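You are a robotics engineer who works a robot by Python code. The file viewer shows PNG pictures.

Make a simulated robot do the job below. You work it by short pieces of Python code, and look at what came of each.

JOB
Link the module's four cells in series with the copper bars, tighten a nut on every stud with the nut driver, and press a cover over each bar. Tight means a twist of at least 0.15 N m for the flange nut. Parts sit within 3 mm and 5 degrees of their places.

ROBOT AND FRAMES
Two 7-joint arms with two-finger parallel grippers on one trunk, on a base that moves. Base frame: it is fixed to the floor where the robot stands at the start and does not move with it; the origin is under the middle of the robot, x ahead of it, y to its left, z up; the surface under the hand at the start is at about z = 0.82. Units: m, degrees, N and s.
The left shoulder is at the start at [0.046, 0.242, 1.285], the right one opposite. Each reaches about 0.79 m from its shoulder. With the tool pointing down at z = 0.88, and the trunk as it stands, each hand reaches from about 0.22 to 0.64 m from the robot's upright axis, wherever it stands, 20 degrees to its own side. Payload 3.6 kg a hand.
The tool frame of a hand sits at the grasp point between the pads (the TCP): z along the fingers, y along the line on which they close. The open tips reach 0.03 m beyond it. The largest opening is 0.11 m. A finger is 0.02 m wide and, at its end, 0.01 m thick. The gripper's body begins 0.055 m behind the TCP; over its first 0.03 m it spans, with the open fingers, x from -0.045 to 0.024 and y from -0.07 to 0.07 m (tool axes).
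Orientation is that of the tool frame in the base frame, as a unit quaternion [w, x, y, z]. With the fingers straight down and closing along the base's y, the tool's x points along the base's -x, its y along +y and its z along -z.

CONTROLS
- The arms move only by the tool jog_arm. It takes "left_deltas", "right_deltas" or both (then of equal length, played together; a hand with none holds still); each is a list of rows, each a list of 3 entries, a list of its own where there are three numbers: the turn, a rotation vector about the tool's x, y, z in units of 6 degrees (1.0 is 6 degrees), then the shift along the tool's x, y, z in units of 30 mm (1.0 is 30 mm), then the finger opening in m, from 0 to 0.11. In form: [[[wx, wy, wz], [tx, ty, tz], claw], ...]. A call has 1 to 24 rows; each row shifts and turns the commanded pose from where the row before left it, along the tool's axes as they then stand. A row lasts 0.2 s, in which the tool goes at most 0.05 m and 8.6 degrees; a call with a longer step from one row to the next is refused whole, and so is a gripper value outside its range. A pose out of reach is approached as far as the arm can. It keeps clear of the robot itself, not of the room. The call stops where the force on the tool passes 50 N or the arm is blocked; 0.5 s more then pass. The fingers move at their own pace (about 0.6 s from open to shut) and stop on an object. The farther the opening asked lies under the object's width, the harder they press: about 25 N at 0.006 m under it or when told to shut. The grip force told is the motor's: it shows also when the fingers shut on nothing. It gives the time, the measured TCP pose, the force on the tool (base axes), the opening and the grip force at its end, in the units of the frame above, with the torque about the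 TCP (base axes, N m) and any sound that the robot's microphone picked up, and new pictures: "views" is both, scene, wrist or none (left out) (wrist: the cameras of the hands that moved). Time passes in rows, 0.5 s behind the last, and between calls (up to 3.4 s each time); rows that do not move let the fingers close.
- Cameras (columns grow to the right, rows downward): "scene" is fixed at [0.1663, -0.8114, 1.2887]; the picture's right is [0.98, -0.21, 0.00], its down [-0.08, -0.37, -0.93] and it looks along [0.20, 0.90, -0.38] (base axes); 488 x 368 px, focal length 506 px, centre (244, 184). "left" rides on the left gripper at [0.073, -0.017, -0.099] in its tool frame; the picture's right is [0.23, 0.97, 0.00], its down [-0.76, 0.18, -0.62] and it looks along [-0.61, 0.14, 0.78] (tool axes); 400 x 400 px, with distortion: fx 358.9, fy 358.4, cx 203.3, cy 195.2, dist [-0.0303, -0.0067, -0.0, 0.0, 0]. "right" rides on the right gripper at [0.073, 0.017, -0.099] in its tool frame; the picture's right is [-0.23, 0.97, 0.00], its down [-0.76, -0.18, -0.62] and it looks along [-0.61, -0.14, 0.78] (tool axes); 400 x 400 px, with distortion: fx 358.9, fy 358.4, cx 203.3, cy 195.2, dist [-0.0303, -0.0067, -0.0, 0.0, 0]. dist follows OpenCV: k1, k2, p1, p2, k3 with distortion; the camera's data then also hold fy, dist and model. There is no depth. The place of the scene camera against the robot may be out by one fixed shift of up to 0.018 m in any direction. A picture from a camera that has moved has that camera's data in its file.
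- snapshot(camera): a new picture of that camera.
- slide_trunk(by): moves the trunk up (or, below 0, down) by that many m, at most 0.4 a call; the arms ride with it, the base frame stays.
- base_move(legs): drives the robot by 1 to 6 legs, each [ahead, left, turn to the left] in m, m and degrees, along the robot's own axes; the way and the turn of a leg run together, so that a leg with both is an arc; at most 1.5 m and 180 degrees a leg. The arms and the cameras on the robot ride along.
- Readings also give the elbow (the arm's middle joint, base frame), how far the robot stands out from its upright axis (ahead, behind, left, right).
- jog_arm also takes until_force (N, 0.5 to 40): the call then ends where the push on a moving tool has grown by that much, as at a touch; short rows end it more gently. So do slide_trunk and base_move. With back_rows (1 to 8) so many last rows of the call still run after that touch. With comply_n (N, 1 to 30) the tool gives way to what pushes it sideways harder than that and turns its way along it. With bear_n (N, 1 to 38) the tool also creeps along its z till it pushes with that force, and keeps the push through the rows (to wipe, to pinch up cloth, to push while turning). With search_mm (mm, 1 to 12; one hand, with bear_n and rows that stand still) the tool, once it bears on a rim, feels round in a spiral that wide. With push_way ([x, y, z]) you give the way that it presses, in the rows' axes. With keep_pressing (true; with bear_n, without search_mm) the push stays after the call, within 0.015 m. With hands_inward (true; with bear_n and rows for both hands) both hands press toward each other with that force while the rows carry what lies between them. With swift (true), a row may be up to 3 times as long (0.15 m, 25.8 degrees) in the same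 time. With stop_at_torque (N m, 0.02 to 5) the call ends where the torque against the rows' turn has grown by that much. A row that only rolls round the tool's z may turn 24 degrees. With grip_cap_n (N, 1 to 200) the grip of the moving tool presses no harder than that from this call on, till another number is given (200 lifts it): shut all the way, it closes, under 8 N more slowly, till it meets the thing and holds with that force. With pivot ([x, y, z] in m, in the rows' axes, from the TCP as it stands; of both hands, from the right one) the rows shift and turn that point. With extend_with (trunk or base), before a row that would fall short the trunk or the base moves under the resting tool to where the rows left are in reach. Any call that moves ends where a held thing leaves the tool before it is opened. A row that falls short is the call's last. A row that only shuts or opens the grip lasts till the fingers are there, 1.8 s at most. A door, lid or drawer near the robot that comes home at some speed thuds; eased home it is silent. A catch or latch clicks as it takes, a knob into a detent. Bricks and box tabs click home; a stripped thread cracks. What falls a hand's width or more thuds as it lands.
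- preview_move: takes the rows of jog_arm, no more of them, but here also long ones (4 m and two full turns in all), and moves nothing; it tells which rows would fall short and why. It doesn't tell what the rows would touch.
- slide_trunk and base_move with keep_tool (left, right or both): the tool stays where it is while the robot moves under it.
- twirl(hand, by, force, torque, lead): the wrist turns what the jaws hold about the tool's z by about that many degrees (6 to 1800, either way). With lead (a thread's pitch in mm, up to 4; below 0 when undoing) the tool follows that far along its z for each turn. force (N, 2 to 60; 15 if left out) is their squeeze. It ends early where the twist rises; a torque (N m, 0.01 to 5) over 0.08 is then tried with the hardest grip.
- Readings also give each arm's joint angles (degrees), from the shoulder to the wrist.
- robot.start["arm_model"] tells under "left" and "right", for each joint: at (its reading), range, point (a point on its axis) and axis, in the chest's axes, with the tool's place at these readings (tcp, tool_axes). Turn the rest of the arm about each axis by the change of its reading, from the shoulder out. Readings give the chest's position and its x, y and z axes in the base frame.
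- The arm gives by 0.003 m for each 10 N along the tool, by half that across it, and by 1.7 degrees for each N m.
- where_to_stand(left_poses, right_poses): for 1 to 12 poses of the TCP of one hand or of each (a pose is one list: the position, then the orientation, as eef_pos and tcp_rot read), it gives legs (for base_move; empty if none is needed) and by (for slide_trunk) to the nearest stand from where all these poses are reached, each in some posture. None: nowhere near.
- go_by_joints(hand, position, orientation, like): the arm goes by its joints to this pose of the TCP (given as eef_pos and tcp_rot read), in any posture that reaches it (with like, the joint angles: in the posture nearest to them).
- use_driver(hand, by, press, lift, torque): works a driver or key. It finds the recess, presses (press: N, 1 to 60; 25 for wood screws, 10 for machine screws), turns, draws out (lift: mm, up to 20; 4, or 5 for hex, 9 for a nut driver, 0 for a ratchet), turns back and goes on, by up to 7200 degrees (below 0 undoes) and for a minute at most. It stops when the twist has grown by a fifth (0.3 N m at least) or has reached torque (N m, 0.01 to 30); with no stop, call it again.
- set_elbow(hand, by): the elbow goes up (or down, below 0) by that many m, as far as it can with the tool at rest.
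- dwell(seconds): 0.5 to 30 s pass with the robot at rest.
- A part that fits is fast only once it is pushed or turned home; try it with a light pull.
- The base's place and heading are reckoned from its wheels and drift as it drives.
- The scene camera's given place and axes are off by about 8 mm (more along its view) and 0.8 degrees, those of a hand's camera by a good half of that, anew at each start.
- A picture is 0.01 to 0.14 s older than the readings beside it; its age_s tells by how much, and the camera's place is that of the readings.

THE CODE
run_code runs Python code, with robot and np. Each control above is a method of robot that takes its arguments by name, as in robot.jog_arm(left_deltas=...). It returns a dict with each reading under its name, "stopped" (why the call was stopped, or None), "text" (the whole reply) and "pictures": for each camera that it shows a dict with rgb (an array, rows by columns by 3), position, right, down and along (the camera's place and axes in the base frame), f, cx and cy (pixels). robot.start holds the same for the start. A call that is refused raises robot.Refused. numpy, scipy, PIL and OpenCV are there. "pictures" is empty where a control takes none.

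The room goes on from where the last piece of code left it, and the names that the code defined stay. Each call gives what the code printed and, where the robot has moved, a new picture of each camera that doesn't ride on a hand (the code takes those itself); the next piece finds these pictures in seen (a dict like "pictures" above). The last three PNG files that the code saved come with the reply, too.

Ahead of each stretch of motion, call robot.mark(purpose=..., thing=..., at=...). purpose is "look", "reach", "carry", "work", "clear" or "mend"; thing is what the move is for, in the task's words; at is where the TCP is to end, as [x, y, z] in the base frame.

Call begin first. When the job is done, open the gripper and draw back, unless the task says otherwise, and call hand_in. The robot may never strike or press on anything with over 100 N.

Request:
begin()

```text
The code runs in /workdir/runs/start0.
t: 0.0
left_eef_pos: [0.4095, -0.0366, 1.1321]
left_tcp_rot: [0.0, -0.001, 1.0, -0.001]
left_wrist_force: [-0.2, 0.3, -1.2]
left_moment: [-0.01, 0.02, 0.0]
left_grip_width: 0.1102
left_finger_force: 0.1
left_joint angles: [106.5, 6.1, -97.4, 91.9, -109.0, 100.7, -126.7]
left_elbow: [0.3529, 0.2485, 1.3503]
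right_eef_pos: [0.3074, -0.3608, 1.1434]
right_tcp_rot: [0.0, -0.001, 1.0, 0.0]
right_wrist_force: [0.4, -0.1, -0.2]
right_moment: [-0.02, -0.01, 0.0]
right_grip_width: 0.1101
right_finger_force: 0.0
right_joint angles: [-0.8, 133.5, -6.9, 133.5, 135.0, -62.3, 49.9]
right_elbow: [0.0926, -0.4701, 1.494]
trunk travel left (down, up): [-0.4, 0.363]
robot x, y, heading: [0.0002, -0.0046, -0.0]
stands out: [0.469, 0.27, 0.308, 0.548]
chest position: [0.0267, 0.0002, 1.2859]
chest axes: [[0.9973, 0.0, -0.0733], [0.0, 1.0, 0.0002], [0.0733, -0.0002, 0.9973]]
at 0 s; pictures: scene
```

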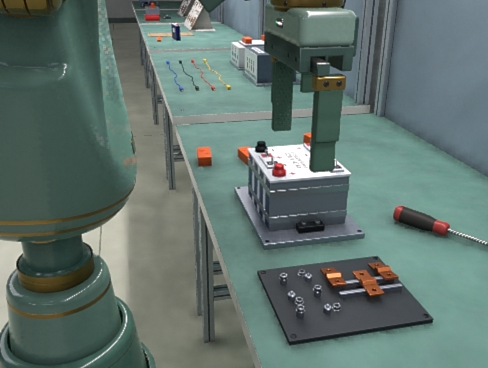

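```python
from PIL import Image
import numpy as np, cv2
print(robot.start.keys())
print(robot.start['arm_model'])
P={}
for c in ['scene','left','right']:
    r=robot.snapshot(camera=c)
    p=r['pictures'][c]; P[c]=p
    print(c,{k:v for k,v in p.items() if k!='rgb'})
    im=Image.fromarray(p['rgb']); im=im.resize((im.width*(3 if c=='scene' else 2),im.height*(3 if c=='scene' else 2)),Image.LANCZOS); im.save(c+'.png')
print(r['text'])
```

```text
dict_keys(['stopped', 'text', 't', 'left_eef_pos', 'left_tcp_rot', 'left_wrist_force', 'left_moment', 'left_grip_width', 'left_finger_force', 'left_joint angles', 'left_elbow', 'right_eef_pos', 'right_tcp_rot', 'right_wrist_force', 'right_moment', 'right_grip_width', 'right_finger_force', 'right_joint angles', 'right_elbow', 'trunk travel left (down, up)', 'robot x, y, heading', 'stands out', 'chest position', 'chest axes', 'pictures', 'arm_model'])
{'left': {'at': [106.49, 6.05, -97.43, 91.88, -109.01, 100.69, -126.74], 'range': [[-66.0, 170.0], [-23.0, 147.0], [-147.0, 147.0], [2.0, 144.0], [-164.0, 164.0], [-164.0, 164.0], [-172.0, 172.0]], 'point': [[0.0195, 0.1739, 0.0002], [0.0195, 0.2419, 0.0002], [0.1087, 0.2518, 0.0266], [0.3209, 0.2461, 0.0856], [0.3586, 0.1571, 0.0842], [0.3792, -0.0366, 0.064], [0.3833, -0.0367, 0.0092]], 'axis': [[0.0, -1.0, 0.0002], [-0.2842, 0.0002, 0.9588], [-0.9534, -0.1054, -0.2826], [0.2687, 0.1283, -0.9546], [-0.1055, 0.989, 0.1033], [0.6553, 0.5183, 0.5495], [-0.0734, 0.0004, 0.9973]], 'slides': [False, False, False, False, False, False, False], 'tcp': [0.3932, -0.0367, -0.1255], 'tool_axes': [[-0.9973, -0.0001, -0.0734], [0.0, 1.0, -0.0004], [0.0734, -0.0004, -0.9973]]}, 'right': {'at': [-0.82, 133.5, -6.95, 133.48, 135.05, -62.34, 49.89], 'range': [[-66.0, 170.0], [-23.0, 147.0], [-147.0, 147.0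], [2.0, 144.0], [-164.0, 164.0], [-164.0, 164.0], [-172.0, 172.0]], 'point': [[0.0195, -0.1735, 0.0003], [0.0195, -0.2415, 0.0003], [0.0204, -0.3094, 0.0647], [0.0513, -0.4702, 0.2121], [0.1371, -0.4468, 0.1742], [0.2767, -0.3609, 0.067], [0.2807, -0.3609, 0.0122]], 'axis': [[0.0, -1.0, 0.0002], [-0.9999, 0.0, 0.0138], [0.0095, -0.7252, 0.6885], [0.131, 0.6835, 0.7181], [0.7128, 0.4385, -0.5473], [0.6978, -0.5565, -0.4509], [0.0729, 0.0008, -0.9973]], 'slides': [False, False, False, False, False, False, False], 'tcp': [0.2906, -0.3607, -0.1225], 'tool_axes': [[-0.9973, -0.0014, -0.0729], [-0.0015, 1.0, 0.0007], [0.0729, 0.0008, -0.9973]]}}
scene {'position': array([ 0.1663, -0.8114,  1.2887]), 'right': array([ 0.9769, -0.2138,  0.    ]), 'down': array([-0.0809, -0.3696, -0.9257]), 'along': array([ 0.1979,  0.9043, -0.3783]), 'f': 505.5, 'cx': 244.0, 'cy': 184.0, 'age_s': 0.094}
left {'position': array([ 0.3363, -0.0538,  1.2306]), 'right': array([-2.282e-01,  9.736e-01, -6.000e-04]), 'down': array([0.761 , 0.1787, 0.6237]), 'along': array([ 0.6073,  0.1418, -0.7817]), 'f': 358.9, 'cx': 203.3, 'cy': 195.2, 'fy': 358.4, 'dist': array([-0.0303, -0.0067, -0.    ,  0.    ,  0.    ]), 'model': 'radial', 'age_s': 0.032}
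right {'position': array([ 0.2357, -0.3443,  1.2424]), 'right': array([0.226 , 0.9741, 0.001 ]), 'down': array([ 0.7623, -0.1775,  0.6223]), 'along': array([ 0.6064, -0.1399, -0.7827]), 'f': 358.9, 'cx': 203.3, 'cy': 195.2, 'fy': 358.4, 'dist': array([-0.0303, -0.0067, -0.    ,  0.    ,  0.    ]), 'model': 'radial', 'age_s': 0.021}
taken
at 0 s; pictures: scene.png, left.png, right.png
```

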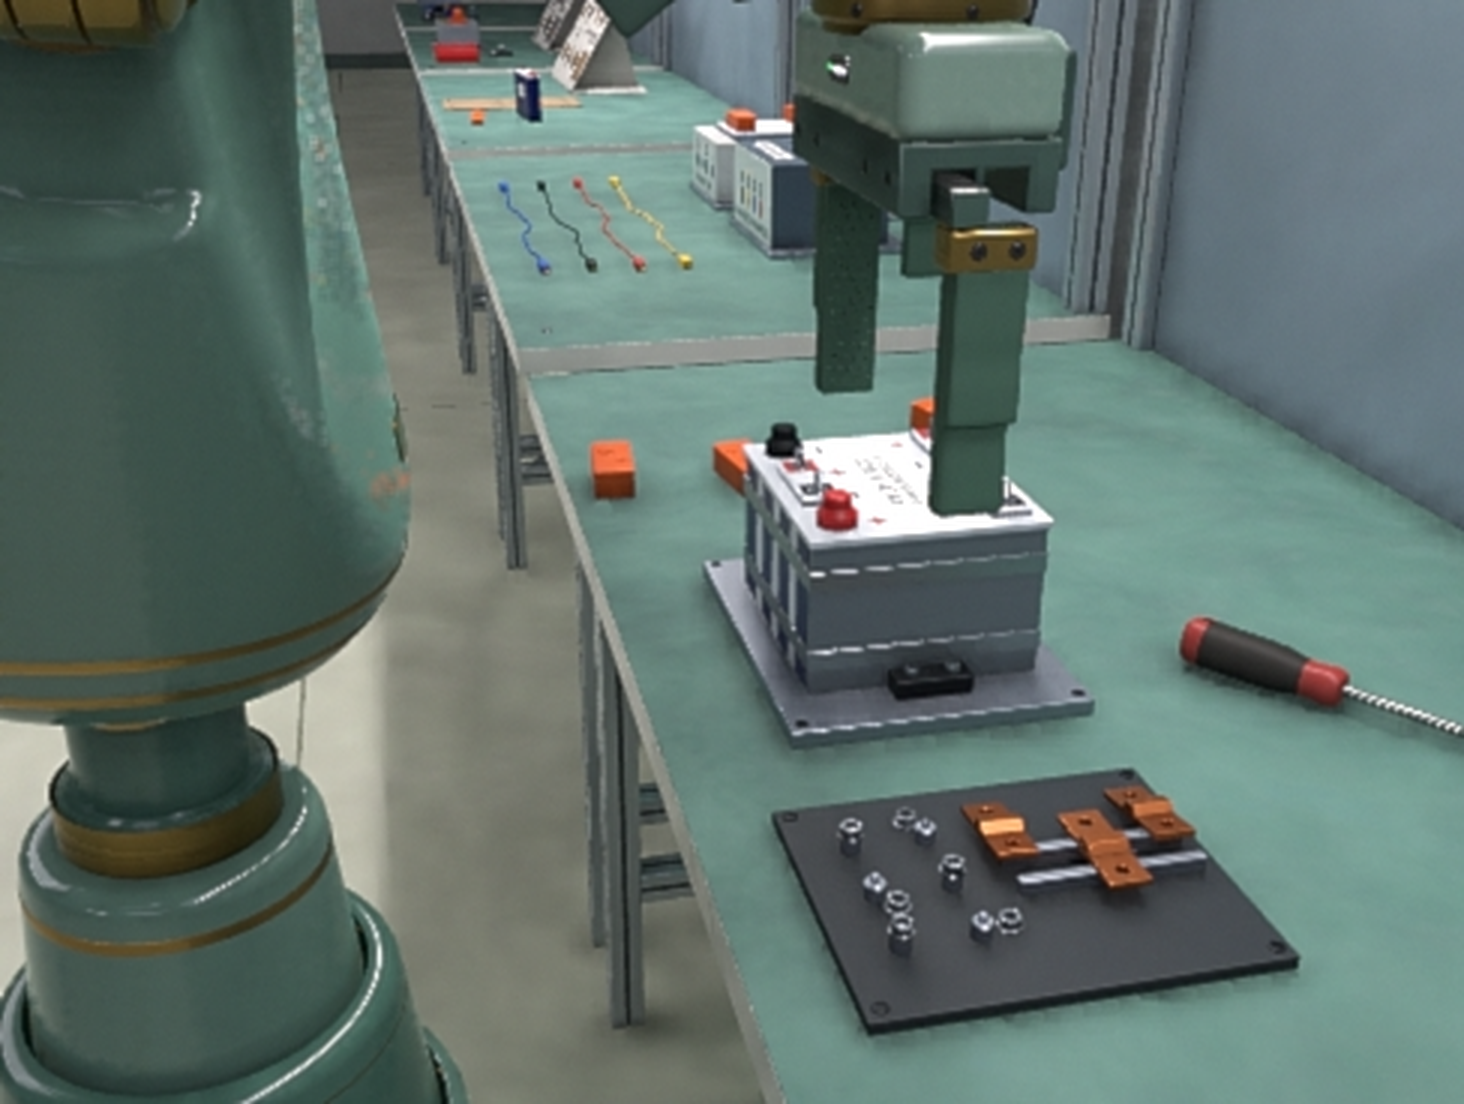

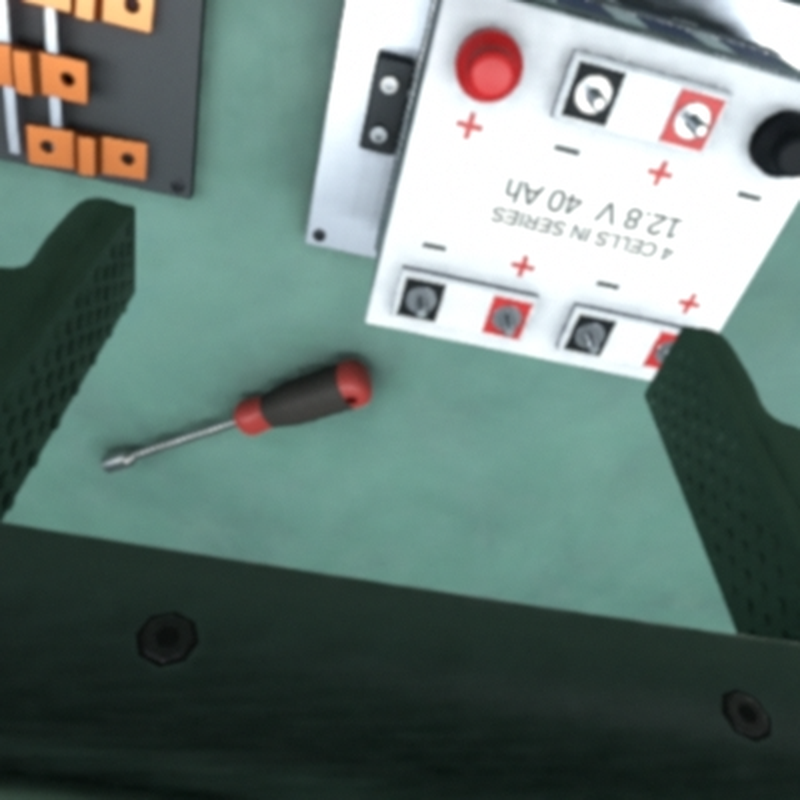

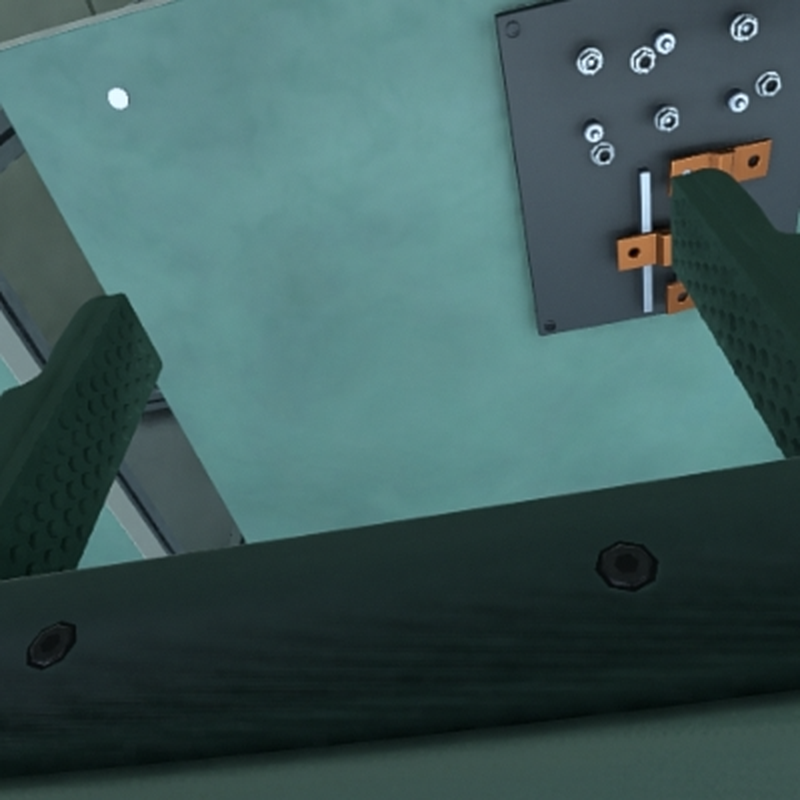

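```python
from scipy.spatial.transform import Rotation as Rot
def crop(p,x0,y0,x1,y1,s,name,grid=True,gamma=1.0):
    a=p['rgb'] if isinstance(p,dict) else p
    im=Image.fromarray(a).crop((x0,y0,x1,y1)).resize(((x1-x0)*s,(y1-y0)*s),Image.BICUBIC)
    a=np.array(im)
    if gamma!=1.0: a=(255*(a/255.)**gamma).astype(np.uint8)
    a=np.ascontiguousarray(a)
    if grid:
        st=10 if (x1-x0)<=160 else 20
        for x in range((x0//st+1)*st,x1,st):
            X=int((x-x0+0.5)*s); cv2.line(a,(X,0),(X,8),(255,255,0),1); cv2.putText(a,str(x),(X-12,20),0,0.38,(255,255,0),1)
        for y in range((y0//st+1)*st,y1,st):
            Y=int((y-y0+0.5)*s); cv2.line(a,(0,Y),(8,Y),(255,255,0),1); cv2.putText(a,str(y),(10,Y+4),0,0.38,(255,255,0),1)
    Image.fromarray(a).save(name)
    return a
crop(P['scene'],250,245,440,350,7,'a.png')
crop(P['right'],240,0,400,175,7,'b.png')
crop(P['scene'],185,120,370,255,7,'c.png')
```

```text
at 0 s; pictures: a.png, b.png, c.png
```

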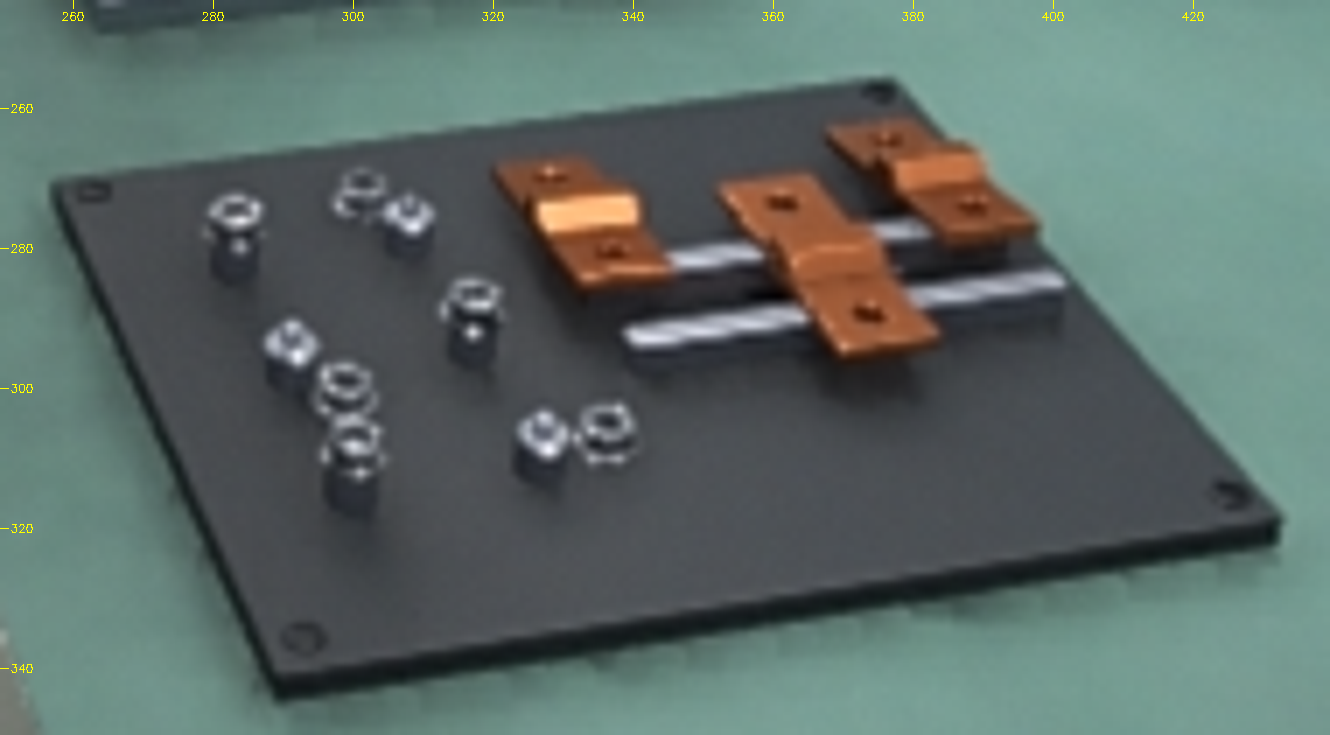

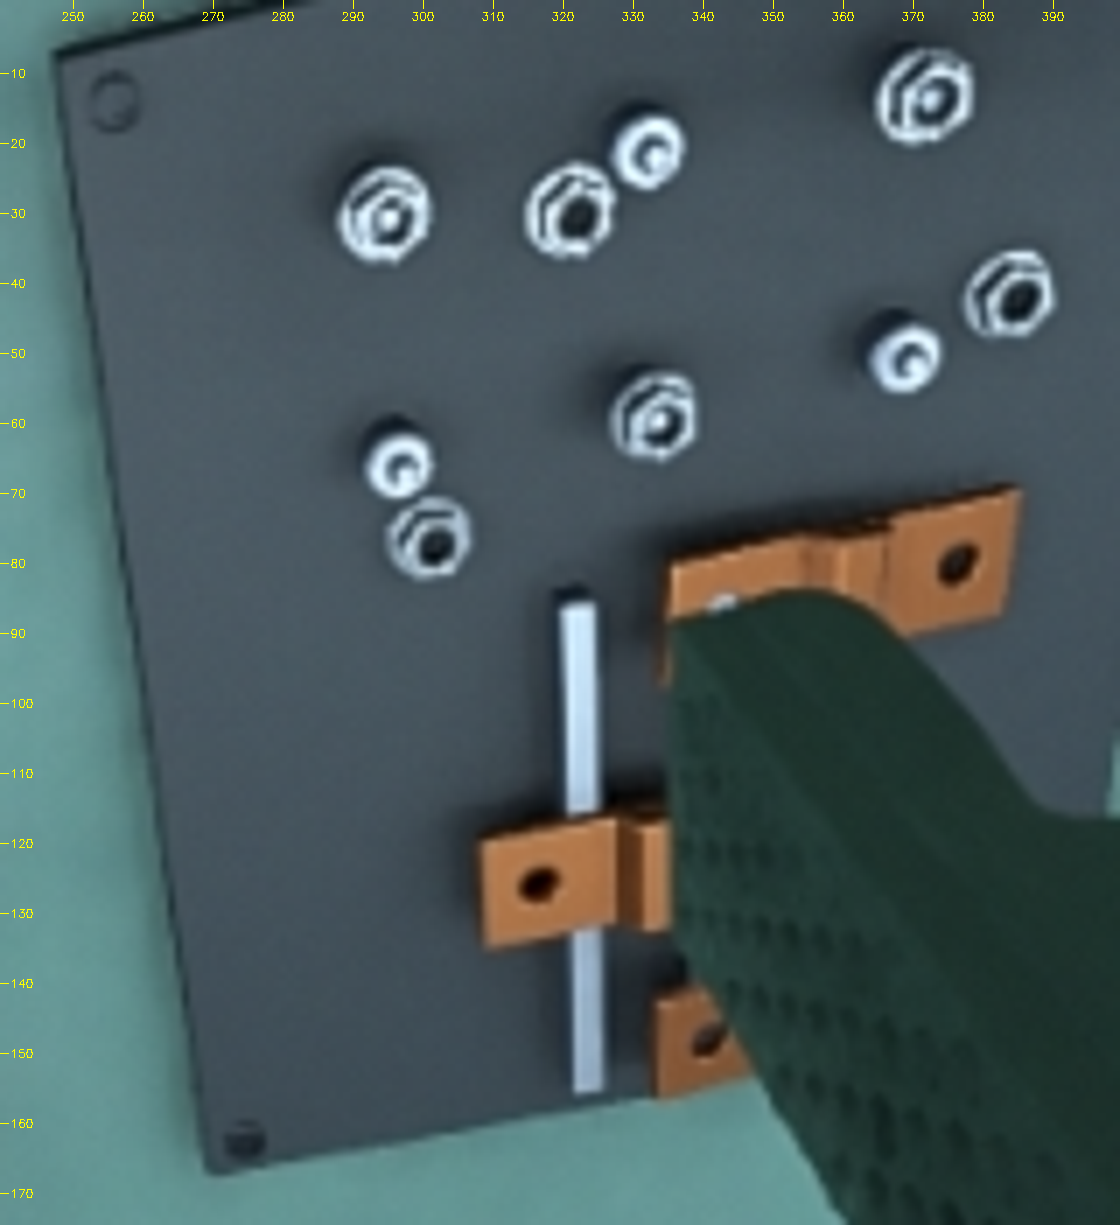

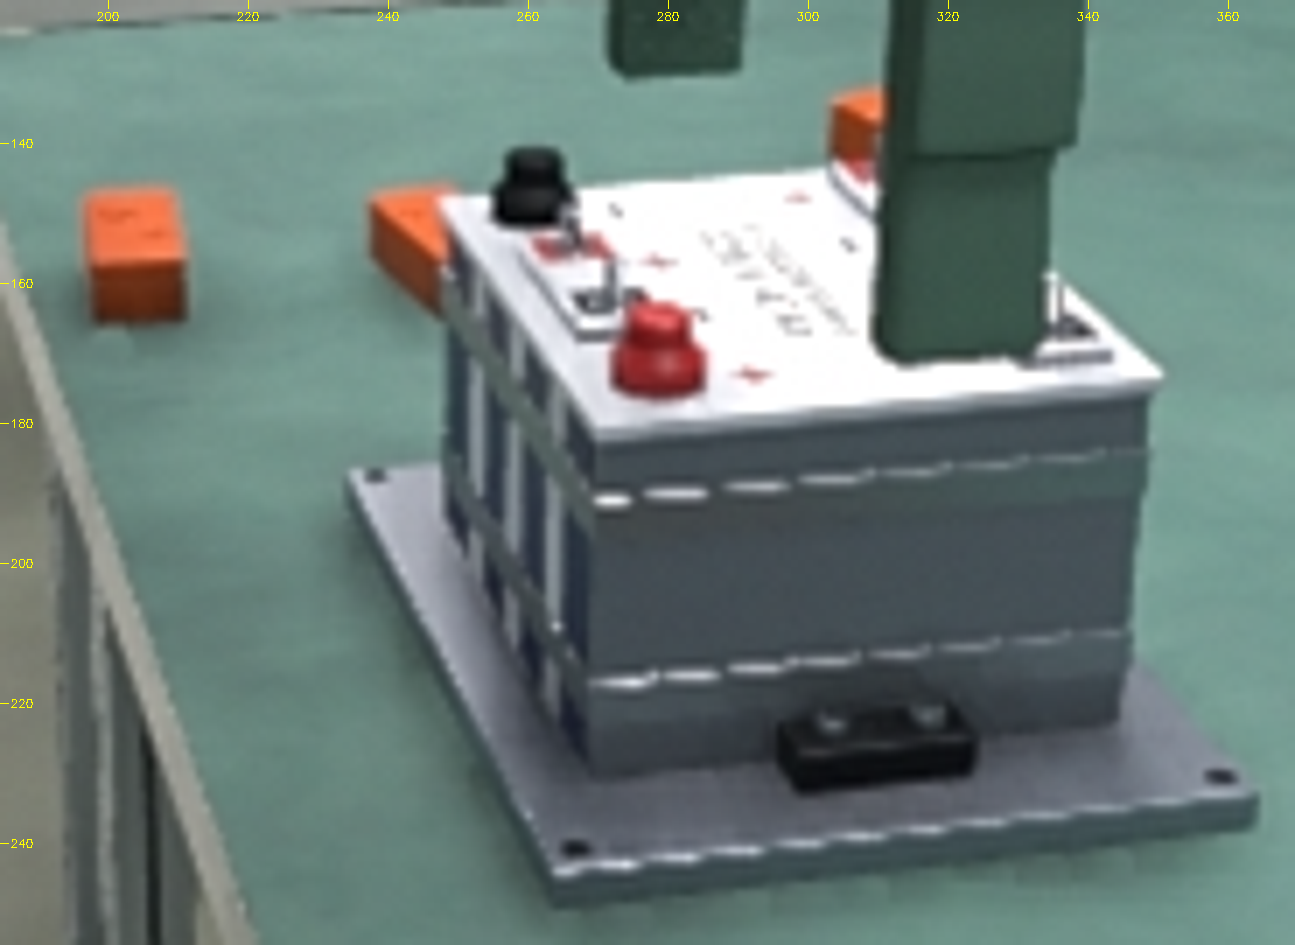

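```python
def ray(p,uv):
    u,v=uv
    if 'dist' in p:
        K=np.array([[p['f'],0,p['cx']],[0,p['fy'],p['cy']],[0,0,1.]])
        x,y=cv2.undistortPoints(np.array([[[u,v]]],float),K,np.array(p['dist'],float))[0,0]
    else: x,y=(u-p['cx'])/p['f'],(v-p['cy'])/p['f']
    d=p['right']*x+p['down']*y+p['along']
    return np.array(p['position']),d/np.linalg.norm(d)
def proj(p,X):
    X=np.asarray(X,float); d=X-p['position']
    z=d@p['along']; x=d@p['right']/z; y=d@p['down']/z
    if 'dist' in p:
        r2=x*x+y*y; k=1+p['dist'][0]*r2+p['dist'][1]*r2*r2
        return np.stack([p['f']*x*k+p['cx'],p['fy']*y*k+p['cy']],-1)
    return np.stack([p['f']*x+p['cx'],p['f']*y+p['cy']],-1)
def onz(p,uv,z):
    o,d=ray(p,uv); return o+d*(z-o[2])/d[2]
def tri(obs):
    A=np.zeros((3,3));b=np.zeros(3)
    for p,uv in obs:
        o,d=ray(p,uv); M=np.eye(3)-np.outer(d,d); A+=M;b+=M@o
    X=np.linalg.solve(A,b)
    return X,[np.round(proj(p,X)-uv,1) for p,uv in obs]
np.set_printoptions(precision=4,suppress=True,linewidth=160)
S,L,R=P['scene'],P['left'],P['right']
print('tray screw near-right',tri([(S,(293,335.7)),(R,(256,14))]))
print('tray screw far-right',tri([(S,(425.3,315.2)),(R,(274.4,162.5))]))
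print('tray screw far-left',tri([(S,(375.3,257.5)),(L,(89,93.5))]))
print('plate screw far-right',tri([(S,(359,230.3)),(L,(159.5,117.5))]))
print('lid corner',tri([(S,(350.5,172.5)),(L,(183,161))]))
print('red top',tri([(S,(278.7,164.3)),(L,(245.5,36))]))
print('bar2 hole',tri([(S,(373.8,289.3)),(R,(316.5,126))]))
print('bar2 hole',tri([(S,(361.3,273.3)),(L,(33.5,39.5))]))
print('bar1 hole',tri([(S,(328.3,269.3)),(L,(66,2)),(R,(376.3,80))]))
print('bar3 hole',tri([(S,(376,264.3)),(L,(64,79))]))
print('bar3 hole',tri([(S,(388.5,274.3)),(L,(24,73)),(R,(340.5,148))]))
print('handle end',tri([(S,(395,213)),(L,(183,190))]))
crop(L,0,0,130,110,8,'a.png'); crop(L,180,0,400,200,6,'b.png',gamma=2); crop(L,40,160,200,250,8,'c.png')
```

```text
tray screw near-right (array([ 0.3306, -0.3129,  0.8648]), [array([-6.7,  1.3]), array([0. , 9.7])])
tray screw far-right (array([ 0.5139, -0.3137,  0.8623]), [array([-8. ,  4.5]), array([0.5, 9.5])])
tray screw far-left (array([ 0.5275, -0.143 ,  0.8545]), [array([-5. ,  2.1]), array([-2.7,  7.5])])
plate screw far-right (array([ 0.5342, -0.0619,  0.8633]), [array([-4.5,  2. ]), array([-2.8,  7.3])])
lid corner (array([ 0.5213, -0.0329,  0.9638]), [array([-4.8,  2.7]), array([-3.8, 10. ])])
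red top (array([ 0.3971, -0.014 ,  0.9863]), [array([-3.1,  0.5]), array([-4. ,  8.2])])
bar2 hole (array([ 0.4624, -0.2627,  0.8786]), [array([-7.4,  3.6]), array([ 0.2, 10.1])])
bar2 hole (array([ 0.4773, -0.1968,  0.8646]), [array([-5.2,  1.9]), array([-2.6,  8.3])])
bar1 hole (array([ 0.4324, -0.1748,  0.8536]), [array([-5.3,  7.7]), array([-9.4,  0.4]), array([12.5,  7.1])])
bar3 hole (array([ 0.5153, -0.1692,  0.8585]), [array([-5.3,  2.2]), array([-2.8,  8.1])])
bar3 hole (array([ 0.5121, -0.2169,  0.8584]), [array([-5.9,  8.7]), array([-8.6,  1.8]), array([10.3,  7. ])])
handle end (array([ 0.6293, -0.0158,  0.865 ]), [array([-4.1,  2.6]), array([-2.4,  6.6])])
at 0 s; pictures: a.png, b.png, c.png
```

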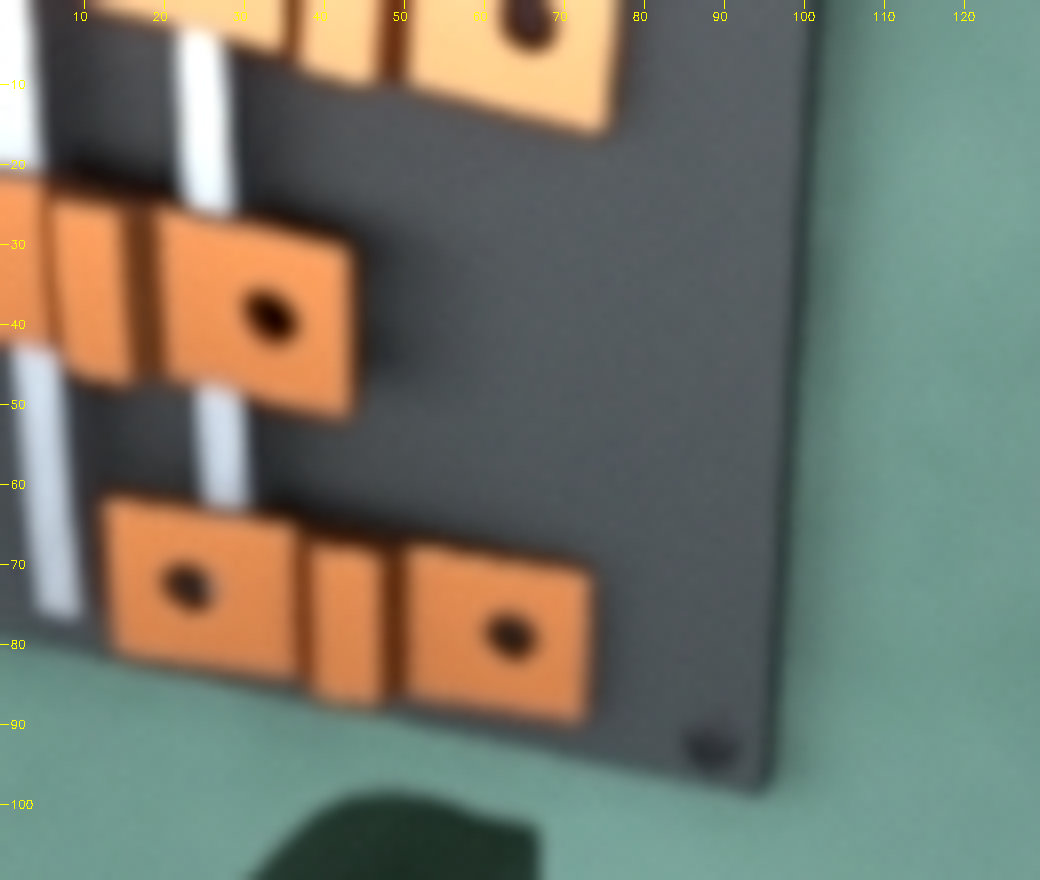

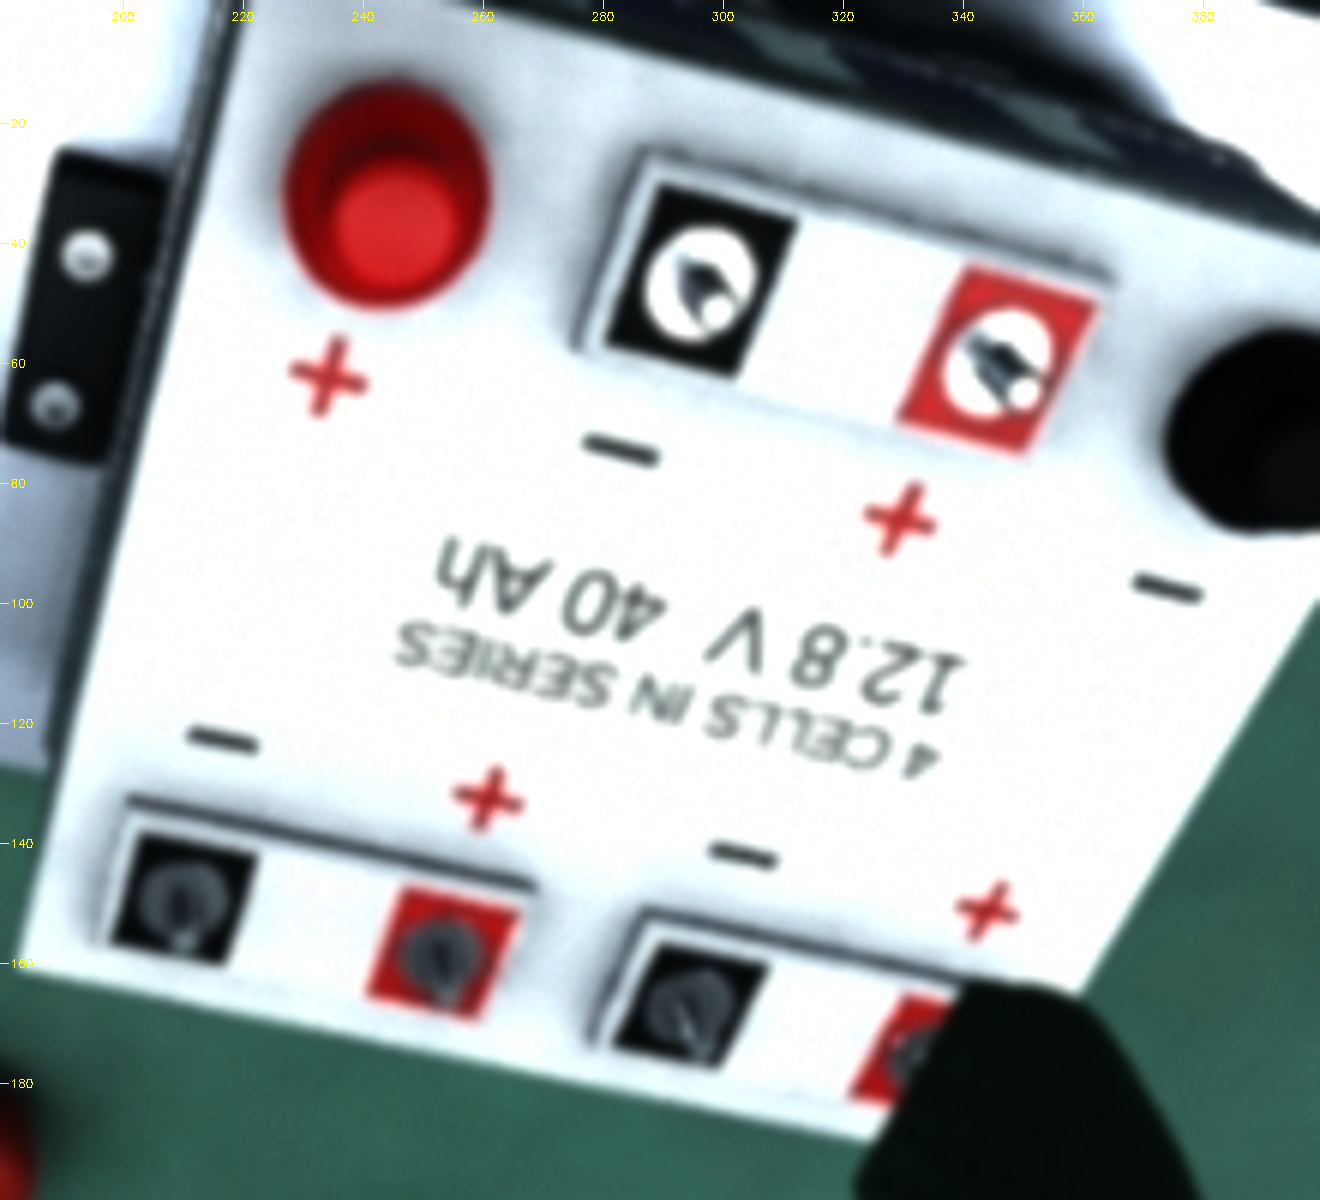

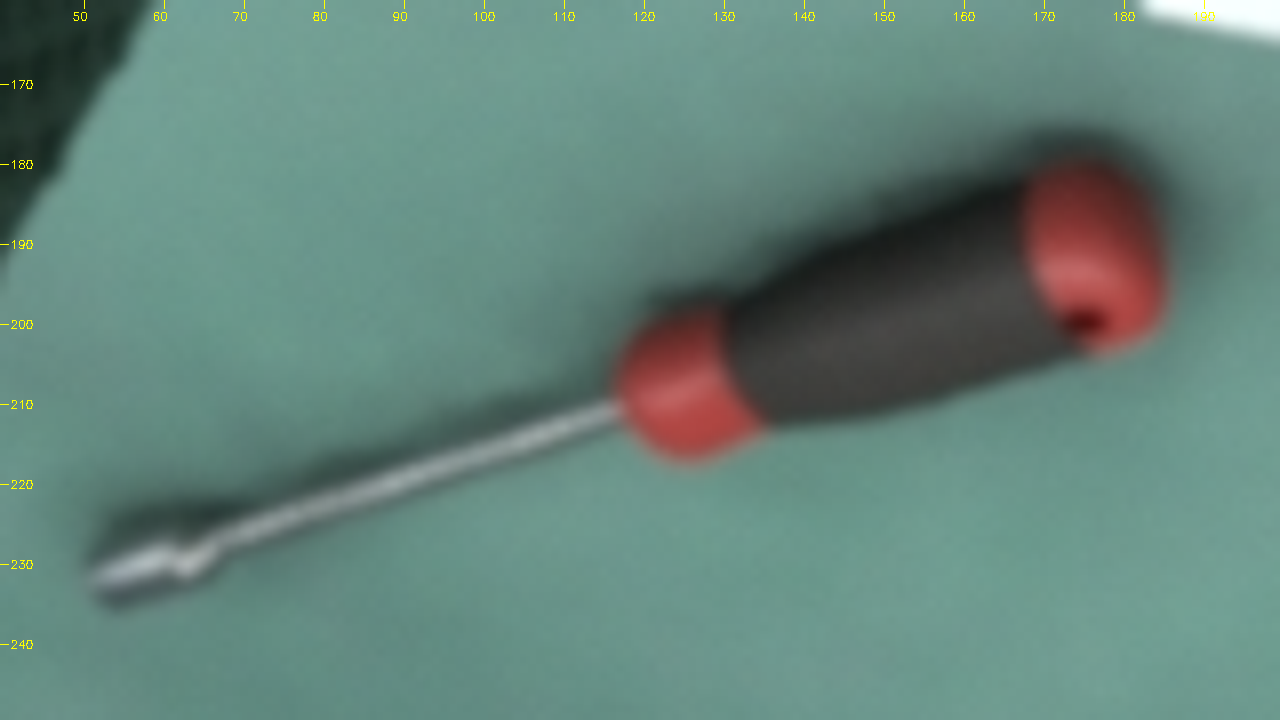

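```python
def qR(q): return Rot.from_quat([q[1],q[2],q[3],q[0]]).as_matrix()
def Rq(M):
    q=Rot.from_matrix(M).as_quat(); return [q[3],q[0],q[1],q[2]]
st=robot.start
def pose(r,h): return np.array(r[h+'_eef_pos'],float),qR(r[h+'_tcp_rot'])
print(st['right_eef_pos'],st['right_tcp_rot'],st['left_tcp_rot'])
def fingerpts(r,h):
    p,M=pose(r,h); w=r[h+'_grip_width']/2
    return {(sx,sy,o):p+M@np.array([sx*0.01,sy*(w+o*0.01),0.03]) for sx in(-1,1) for sy in(-1,1) for o in (0,1)}
def overlay(p,box,s,pts,name,gamma=1.0):
    a=crop(p,*box,s,name,gamma=gamma)
    for X in pts:
        uv=proj(p,X); cv2.circle(a,(int((uv[0]-box[0]+.5)*s),int((uv[1]-box[1]+.5)*s)),3,(255,0,255),-1)
    Image.fromarray(a).save(name)
fr=fingerpts(st,'right'); fl=fingerpts(st,'left')
overlay(S,(250,60,360,185),9,fr.values(),'a.png',0.7)
overlay(R,(0,60,400,260),4,fr.values(),'b.png',0.6)
overlay(L,(0,60,400,260),4,fl.values(),'c.png',0.6)
for k in fr: print(k,proj(S,fr[k]),proj(R,fr[k]),proj(L,fl[k]))
```

```text
[0.3074, -0.3608, 1.1434] [0.0, -0.001, 1.0, 0.0] [0.0, -0.001, 1.0, -0.001]
(-1, -1, 0) [314.3141 188.2756] [ 88.9752 183.5952] [ 66.3046 137.7642]
(-1, -1, 1) [318.194  192.5599] [ 68.6389 187.6539] [ 41.1834 132.9813]
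(-1, 1, 0) [279.9756 150.3574] [340.7946 133.9534] [317.4967 186.1822]
(-1, 1, 1) [277.4586 147.578 ] [365.9823 129.054 ] [337.7527 190.1314]
(1, -1, 0) [292.9983 190.1479] [ 68.9034 146.0685] [66.2019 92.056 ]
(1, -1, 1) [296.4763 194.5093] [ 47.2101 150.8586] [38.8656 86.4865]
(1, 1, 0) [262.2708 151.6149] [340.8071  87.7344] [337.4241 149.0409]
(1, 1, 1) [260.0224 148.7954] [368.2128  82.0394] [359.0305 153.709 ]
at 0 s; pictures: a.png, b.png, c.png
```

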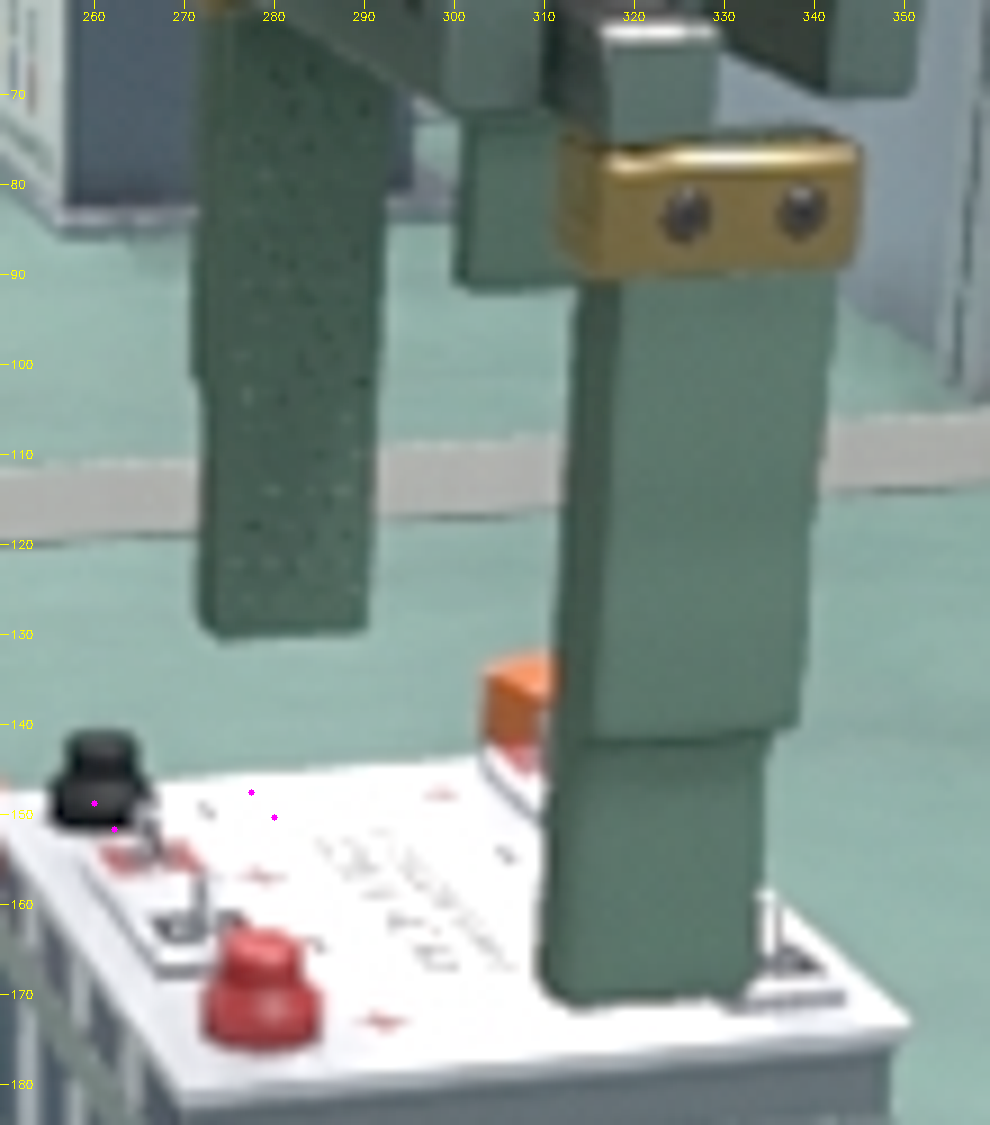

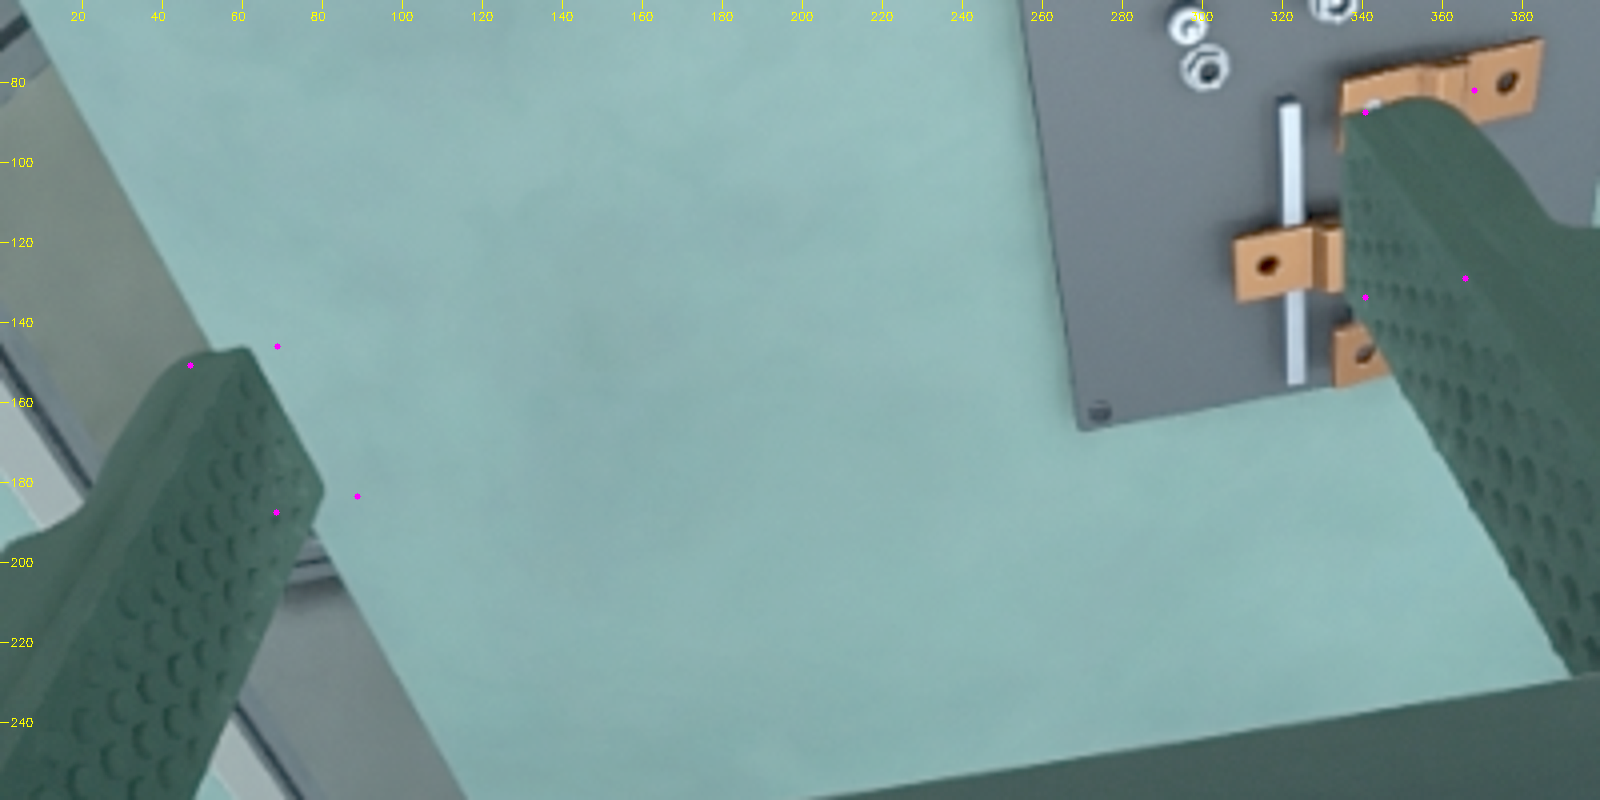

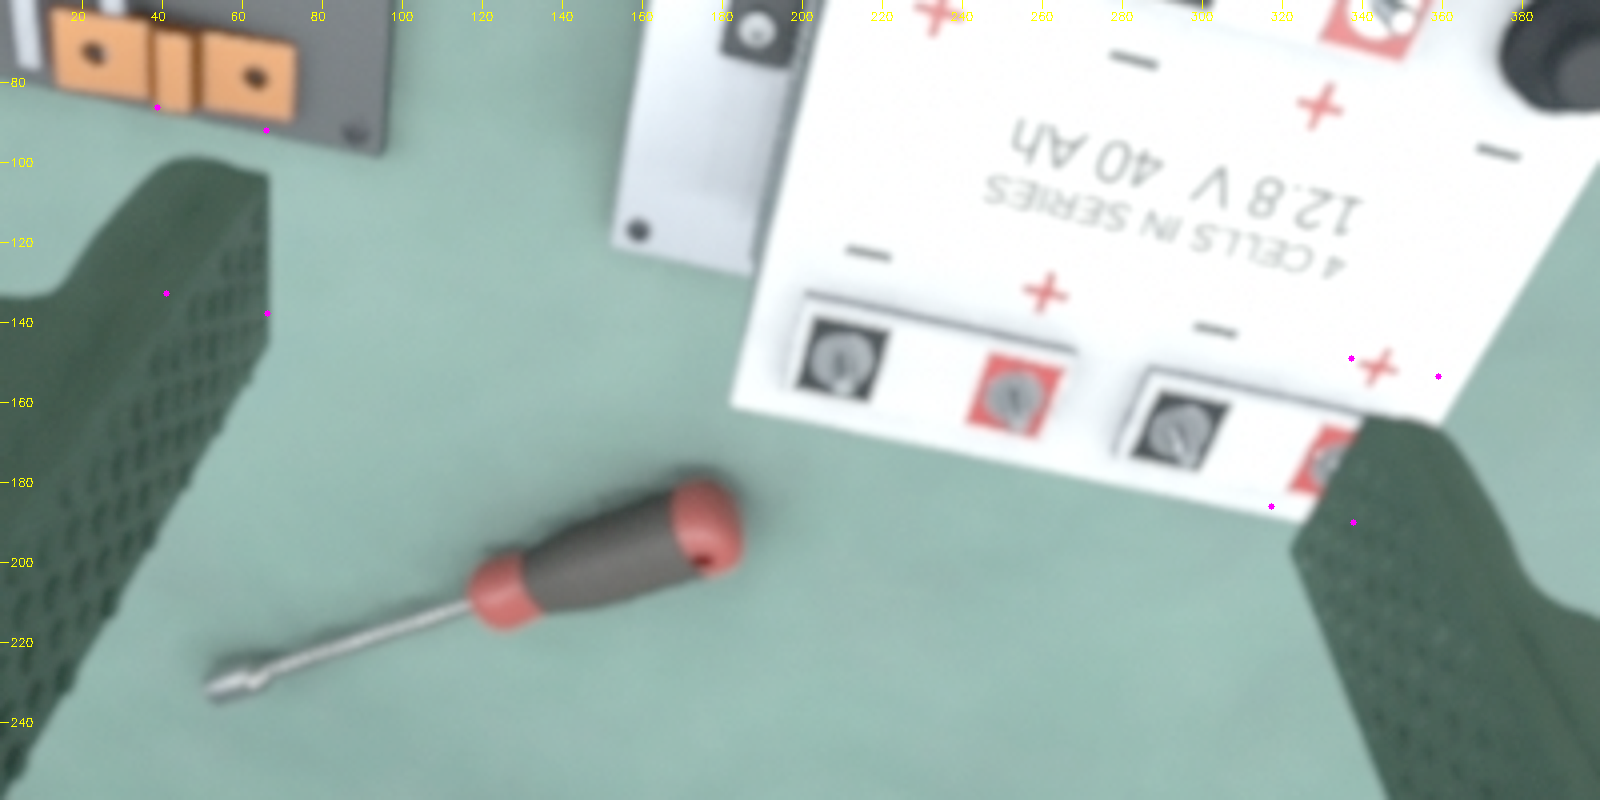

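```python
from scipy.optimize import least_squares
PICS={}  # id -> (cam, pic, reading)
def addpic(i,cam,p,r): PICS[i]=(cam,p,{k:v for k,v in r.items() if k not in('pictures','text')})
addpic('S0','scene',S,st);addpic('L0','left',L,st);addpic('R0','right',R,st)
CAL={'scene':np.zeros(6),'left':np.zeros(6),'right':np.zeros(6)}
def corr(p,c):
    M=np.stack([p['right'],p['down'],p['along']],1)
    U,_,Vt=np.linalg.svd(M); M=U@Vt
    M2=M@Rot.from_rotvec(c[3:]).as_matrix()
    q=dict(p); q['position']=p['position']+M@c[:3]; q['right'],q['down'],q['along']=M2.T
    return q
def C(i): cam,p,_=PICS[i]; return corr(p,CAL[cam])
OBS={}   # name -> list of (pic id, uv)
FOBS=[]  # (pic id, hand, (sx,sy,o), uv, sigma)
def ob(n,*a):
    for i in range(0,len(a),2): OBS.setdefault(n,{})[a[i]]=np.array(a[i+1],float)
for k,uv in {(1,-1,0):(61.5,146),(-1,-1,0):(80.8,182.5),(1,1,0):(335.5,88.5),(-1,1,0):(335.7,133)}.items(): FOBS.append(('R0','right',k,uv,1.0))
for k,uv in {(1,-1,0):(66.8,103),(-1,-1,0):(66.8,146),(1,1,0):(341,163),(-1,1,0):(322,197)}.items(): FOBS.append(('L0','left',k,uv,1.0))
for k,uv in {(1,1,0):(273.5,130.5),(-1,1,0):(290.5,129.3),(1,-1,1):(313,171.8),(-1,-1,1):(334,170)}.items(): FOBS.append(('S0','right',k,uv,1.2))
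ob('ts_nr','S0',(293,335.7),'R0',(256,14)); ob('ts_fr','S0',(425.3,315.2),'R0',(274.4,162.5)); ob('ts_fl','S0',(375.3,257.5),'L0',(88.5,93))
ob('ps_fr','S0',(359,230.3),'L0',(159.2,117.3)); ob('lid_fr','S0',(350.5,172.5),'L0',(182.3,161)); ob('red','S0',(278.7,164.3),'L0',(245.3,37))
ob('b2r','S0',(373.8,289.3),'R0',(316.5,126)); ob('b2l','S0',(361.3,273.3),'L0',(33.3,39))
ob('b1l','S0',(328.3,269.3),'L0',(66,2),'R0',(376.3,80)); ob('b3l','S0',(376,264.3),'L0',(63.5,79)); ob('b3r','S0',(388.5,274.3),'L0',(23,73),'R0',(340.5,148))
ob('plus1','S0',(291.8,173),'L0',(234.2,62.3)); ob('plus3','S0',(278.5,157),'L0',(329.5,86)); ob('plus4','S0',(298.6,147.8),'L0',(344,151.3)); ob('min3','S0',(306,154.4),'L0',(303.3,142)); ob('min4','S0',(272.6,149.6),'L0',(374,97.5))
ob('n1','S0',(300,306.5),'R0',(295.3,31.3)); ob('n2','S0',(298.8,298.7),'R0',(322,30.7)); ob('n3','S0',(283.3,274.3),'R0',(372.6,13.8))
ob('n4','S0',(336,304.4),'R0',(301.7,77.3)); ob('n5','S0',(317.3,286.5),'R0',(334,60)); ob('n6','S0',(301.4,270.7),'R0',(385.2,42.6))
ob('clampA','S0',(303.4,222.6),'L0',(194,42.5)); ob('clampB','S0',(317.3,221.5),'L0',(188.7,67))
PTS={}; FG=np.array([0.0095,0.03,0.0]); KNOWN={}
EXTRA=[]
def bundle(verbose=True):
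    global FG
    names=[n for n in OBS if len(OBS[n])>=2]
    for n in names:
        if n not in PTS: PTS[n]=tri([(C(i),uv) for i,uv in OBS[n].items()])[0]
    x0=np.concatenate([CAL['scene'],CAL['left'],CAL['right'],FG]+[PTS[n] for n in names])
    def res(x,lab=None):
        cal={'scene':x[:6],'left':x[6:12],'right':x[12:18]}; fg=x[18:21]
        cs={i:corr(PICS[i][1],cal[PICS[i][0]]) for i in PICS}
        out=[x[:3]/0.015,x[3:6]/0.012,x[6:9]/0.004,x[9:12]/0.007,x[12:15]/0.004,x[15:18]/0.007,(fg-[0.0095,0.03,0])/[0.0007,0.0007,0.0007]]
        for i,h,(sx,sy,o),uv,sg in FOBS:
            r=PICS[i][2]; p,M=pose(r,h)
            X=p+M@np.array([sx*fg[0],sy*(r[h+'_grip_width']/2+fg[2]+o*0.01),fg[1]])
            e=proj(cs[i],X)-uv; out.append(e/sg)
            if lab is not None: lab.append((i,(sx,sy,o),e))
        pts={n:x[21+3*k:24+3*k] for k,n in enumerate(names)}
        for n in names:
            for i,uv in OBS[n].items():
                e=proj(cs[i],pts[n])-uv; out.append(e/0.6)
                if lab is not None: lab.append((i,n,e))
        for f in EXTRA: out.append(np.atleast_1d(f(pts)))
        return np.concatenate(out)
    s=least_squares(res,x0,x_scale=0.001,loss='soft_l1',f_scale=2.0)
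    x=s.x; CAL['scene'],CAL['left'],CAL['right'],FG=x[:6],x[6:12],x[12:18],x[18:21]
    cov=np.linalg.inv(s.jac.T@s.jac); sd=np.sqrt(np.diag(cov))
    for k,n in enumerate(names): PTS[n]=x[21+3*k:24+3*k]
    if verbose:
        for c in CAL: print(c,CAL[c][:3]*1000,np.degrees(CAL[c][3:]))
        print('FG',FG,'cost',s.cost)
        lab=[];res(x,lab)
        print('big:',[(i,n,np.round(e,1).tolist()) for i,n,e in lab if np.abs(e).max()>1.2])
        for k,n in enumerate(names): print(n,PTS[n],np.round(sd[21+3*k:24+3*k]*1000,1))
EXTRA.append(lambda p:np.array([p['ts_nr'][2]-p['ts_fr'][2],p['ts_fl'][2]-p['ts_fr'][2],p['plus1'][2]-p['plus3'][2],p['plus1'][2]-p['plus4'][2],p['plus1'][2]-p['min3'][2],p['plus1'][2]-p['min4'][2]])/0.0003)
bundle()
```

```text
scene [-17.4371   8.4732   3.0149] [-1.4638  0.5502  0.1845]
left [-0.6611 -3.7756  0.3376] [ 0.2832 -0.0693 -0.5247]
right [ 1.378   0.0905 -0.4897] [-0.083   0.4885 -0.063 ]
FG [0.0096 0.0299 0.0007] cost 7.806322972921772
big: []
ts_nr [ 0.3317 -0.304   0.8268] [1.4 1.4 3.1]
ts_fr [ 0.5258 -0.3044  0.8268] [2.5 1.8 3.1]
ts_fl [ 0.5263 -0.1499  0.8268] [2.4 1.7 3.1]
ps_fr [ 0.5355 -0.0641  0.8313] [2.6 1.8 3.6]
lid_fr [ 0.5237 -0.0325  0.9339] [2.1 1.3 2.8]
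red [ 0.3954 -0.0108  0.9526] [1.3 1.  2.7]
b2r [ 0.4738 -0.2483  0.8395] [2.2 1.8 3.3]
b2l [ 0.4734 -0.2061  0.8399] [2.  1.7 2.9]
b1l [ 0.4318 -0.1752  0.8332] [1.8 1.5 2.9]
b3l [ 0.5133 -0.1771  0.8324] [2.2 1.7 3.1]
b3r [ 0.5129 -0.2185  0.8404] [2.1 1.7 3. ]
plus1 [ 0.4205 -0.0106  0.9337] [1.5 1.2 3.1]
plus3 [0.4202 0.0732 0.9337] [1.6 2.  3.2]
plus4 [0.4759 0.1151 0.9337] [2.2 2.6 3.2]
min3 [0.4761 0.0733 0.9337] [2.1 2.1 3.2]
min4 [0.4202 0.1152 0.9337] [1.7 2.5 3.2]
n1 [ 0.3534 -0.2674  0.8434] [1.5 1.4 3.1]
n2 [ 0.3621 -0.2371  0.8331] [1.6 1.6 3.3]
n3 [ 0.3529 -0.1882  0.8444] [1.6 1.8 3.3]
n4 [ 0.4094 -0.2617  0.8332] [1.8 1.6 3.2]
n5 [ 0.3934 -0.2273  0.8426] [1.7 1.6 3.2]
n6 [ 0.3897 -0.1682  0.8327] [1.9 2.  3.5]
clampA [ 0.4361 -0.0428  0.8482] [1.9 1.5 3.4]
clampB [ 0.4622 -0.0428  0.8472] [2.  1.6 3.4]
at 0 s; pictures: none, as the robot has not moved
```

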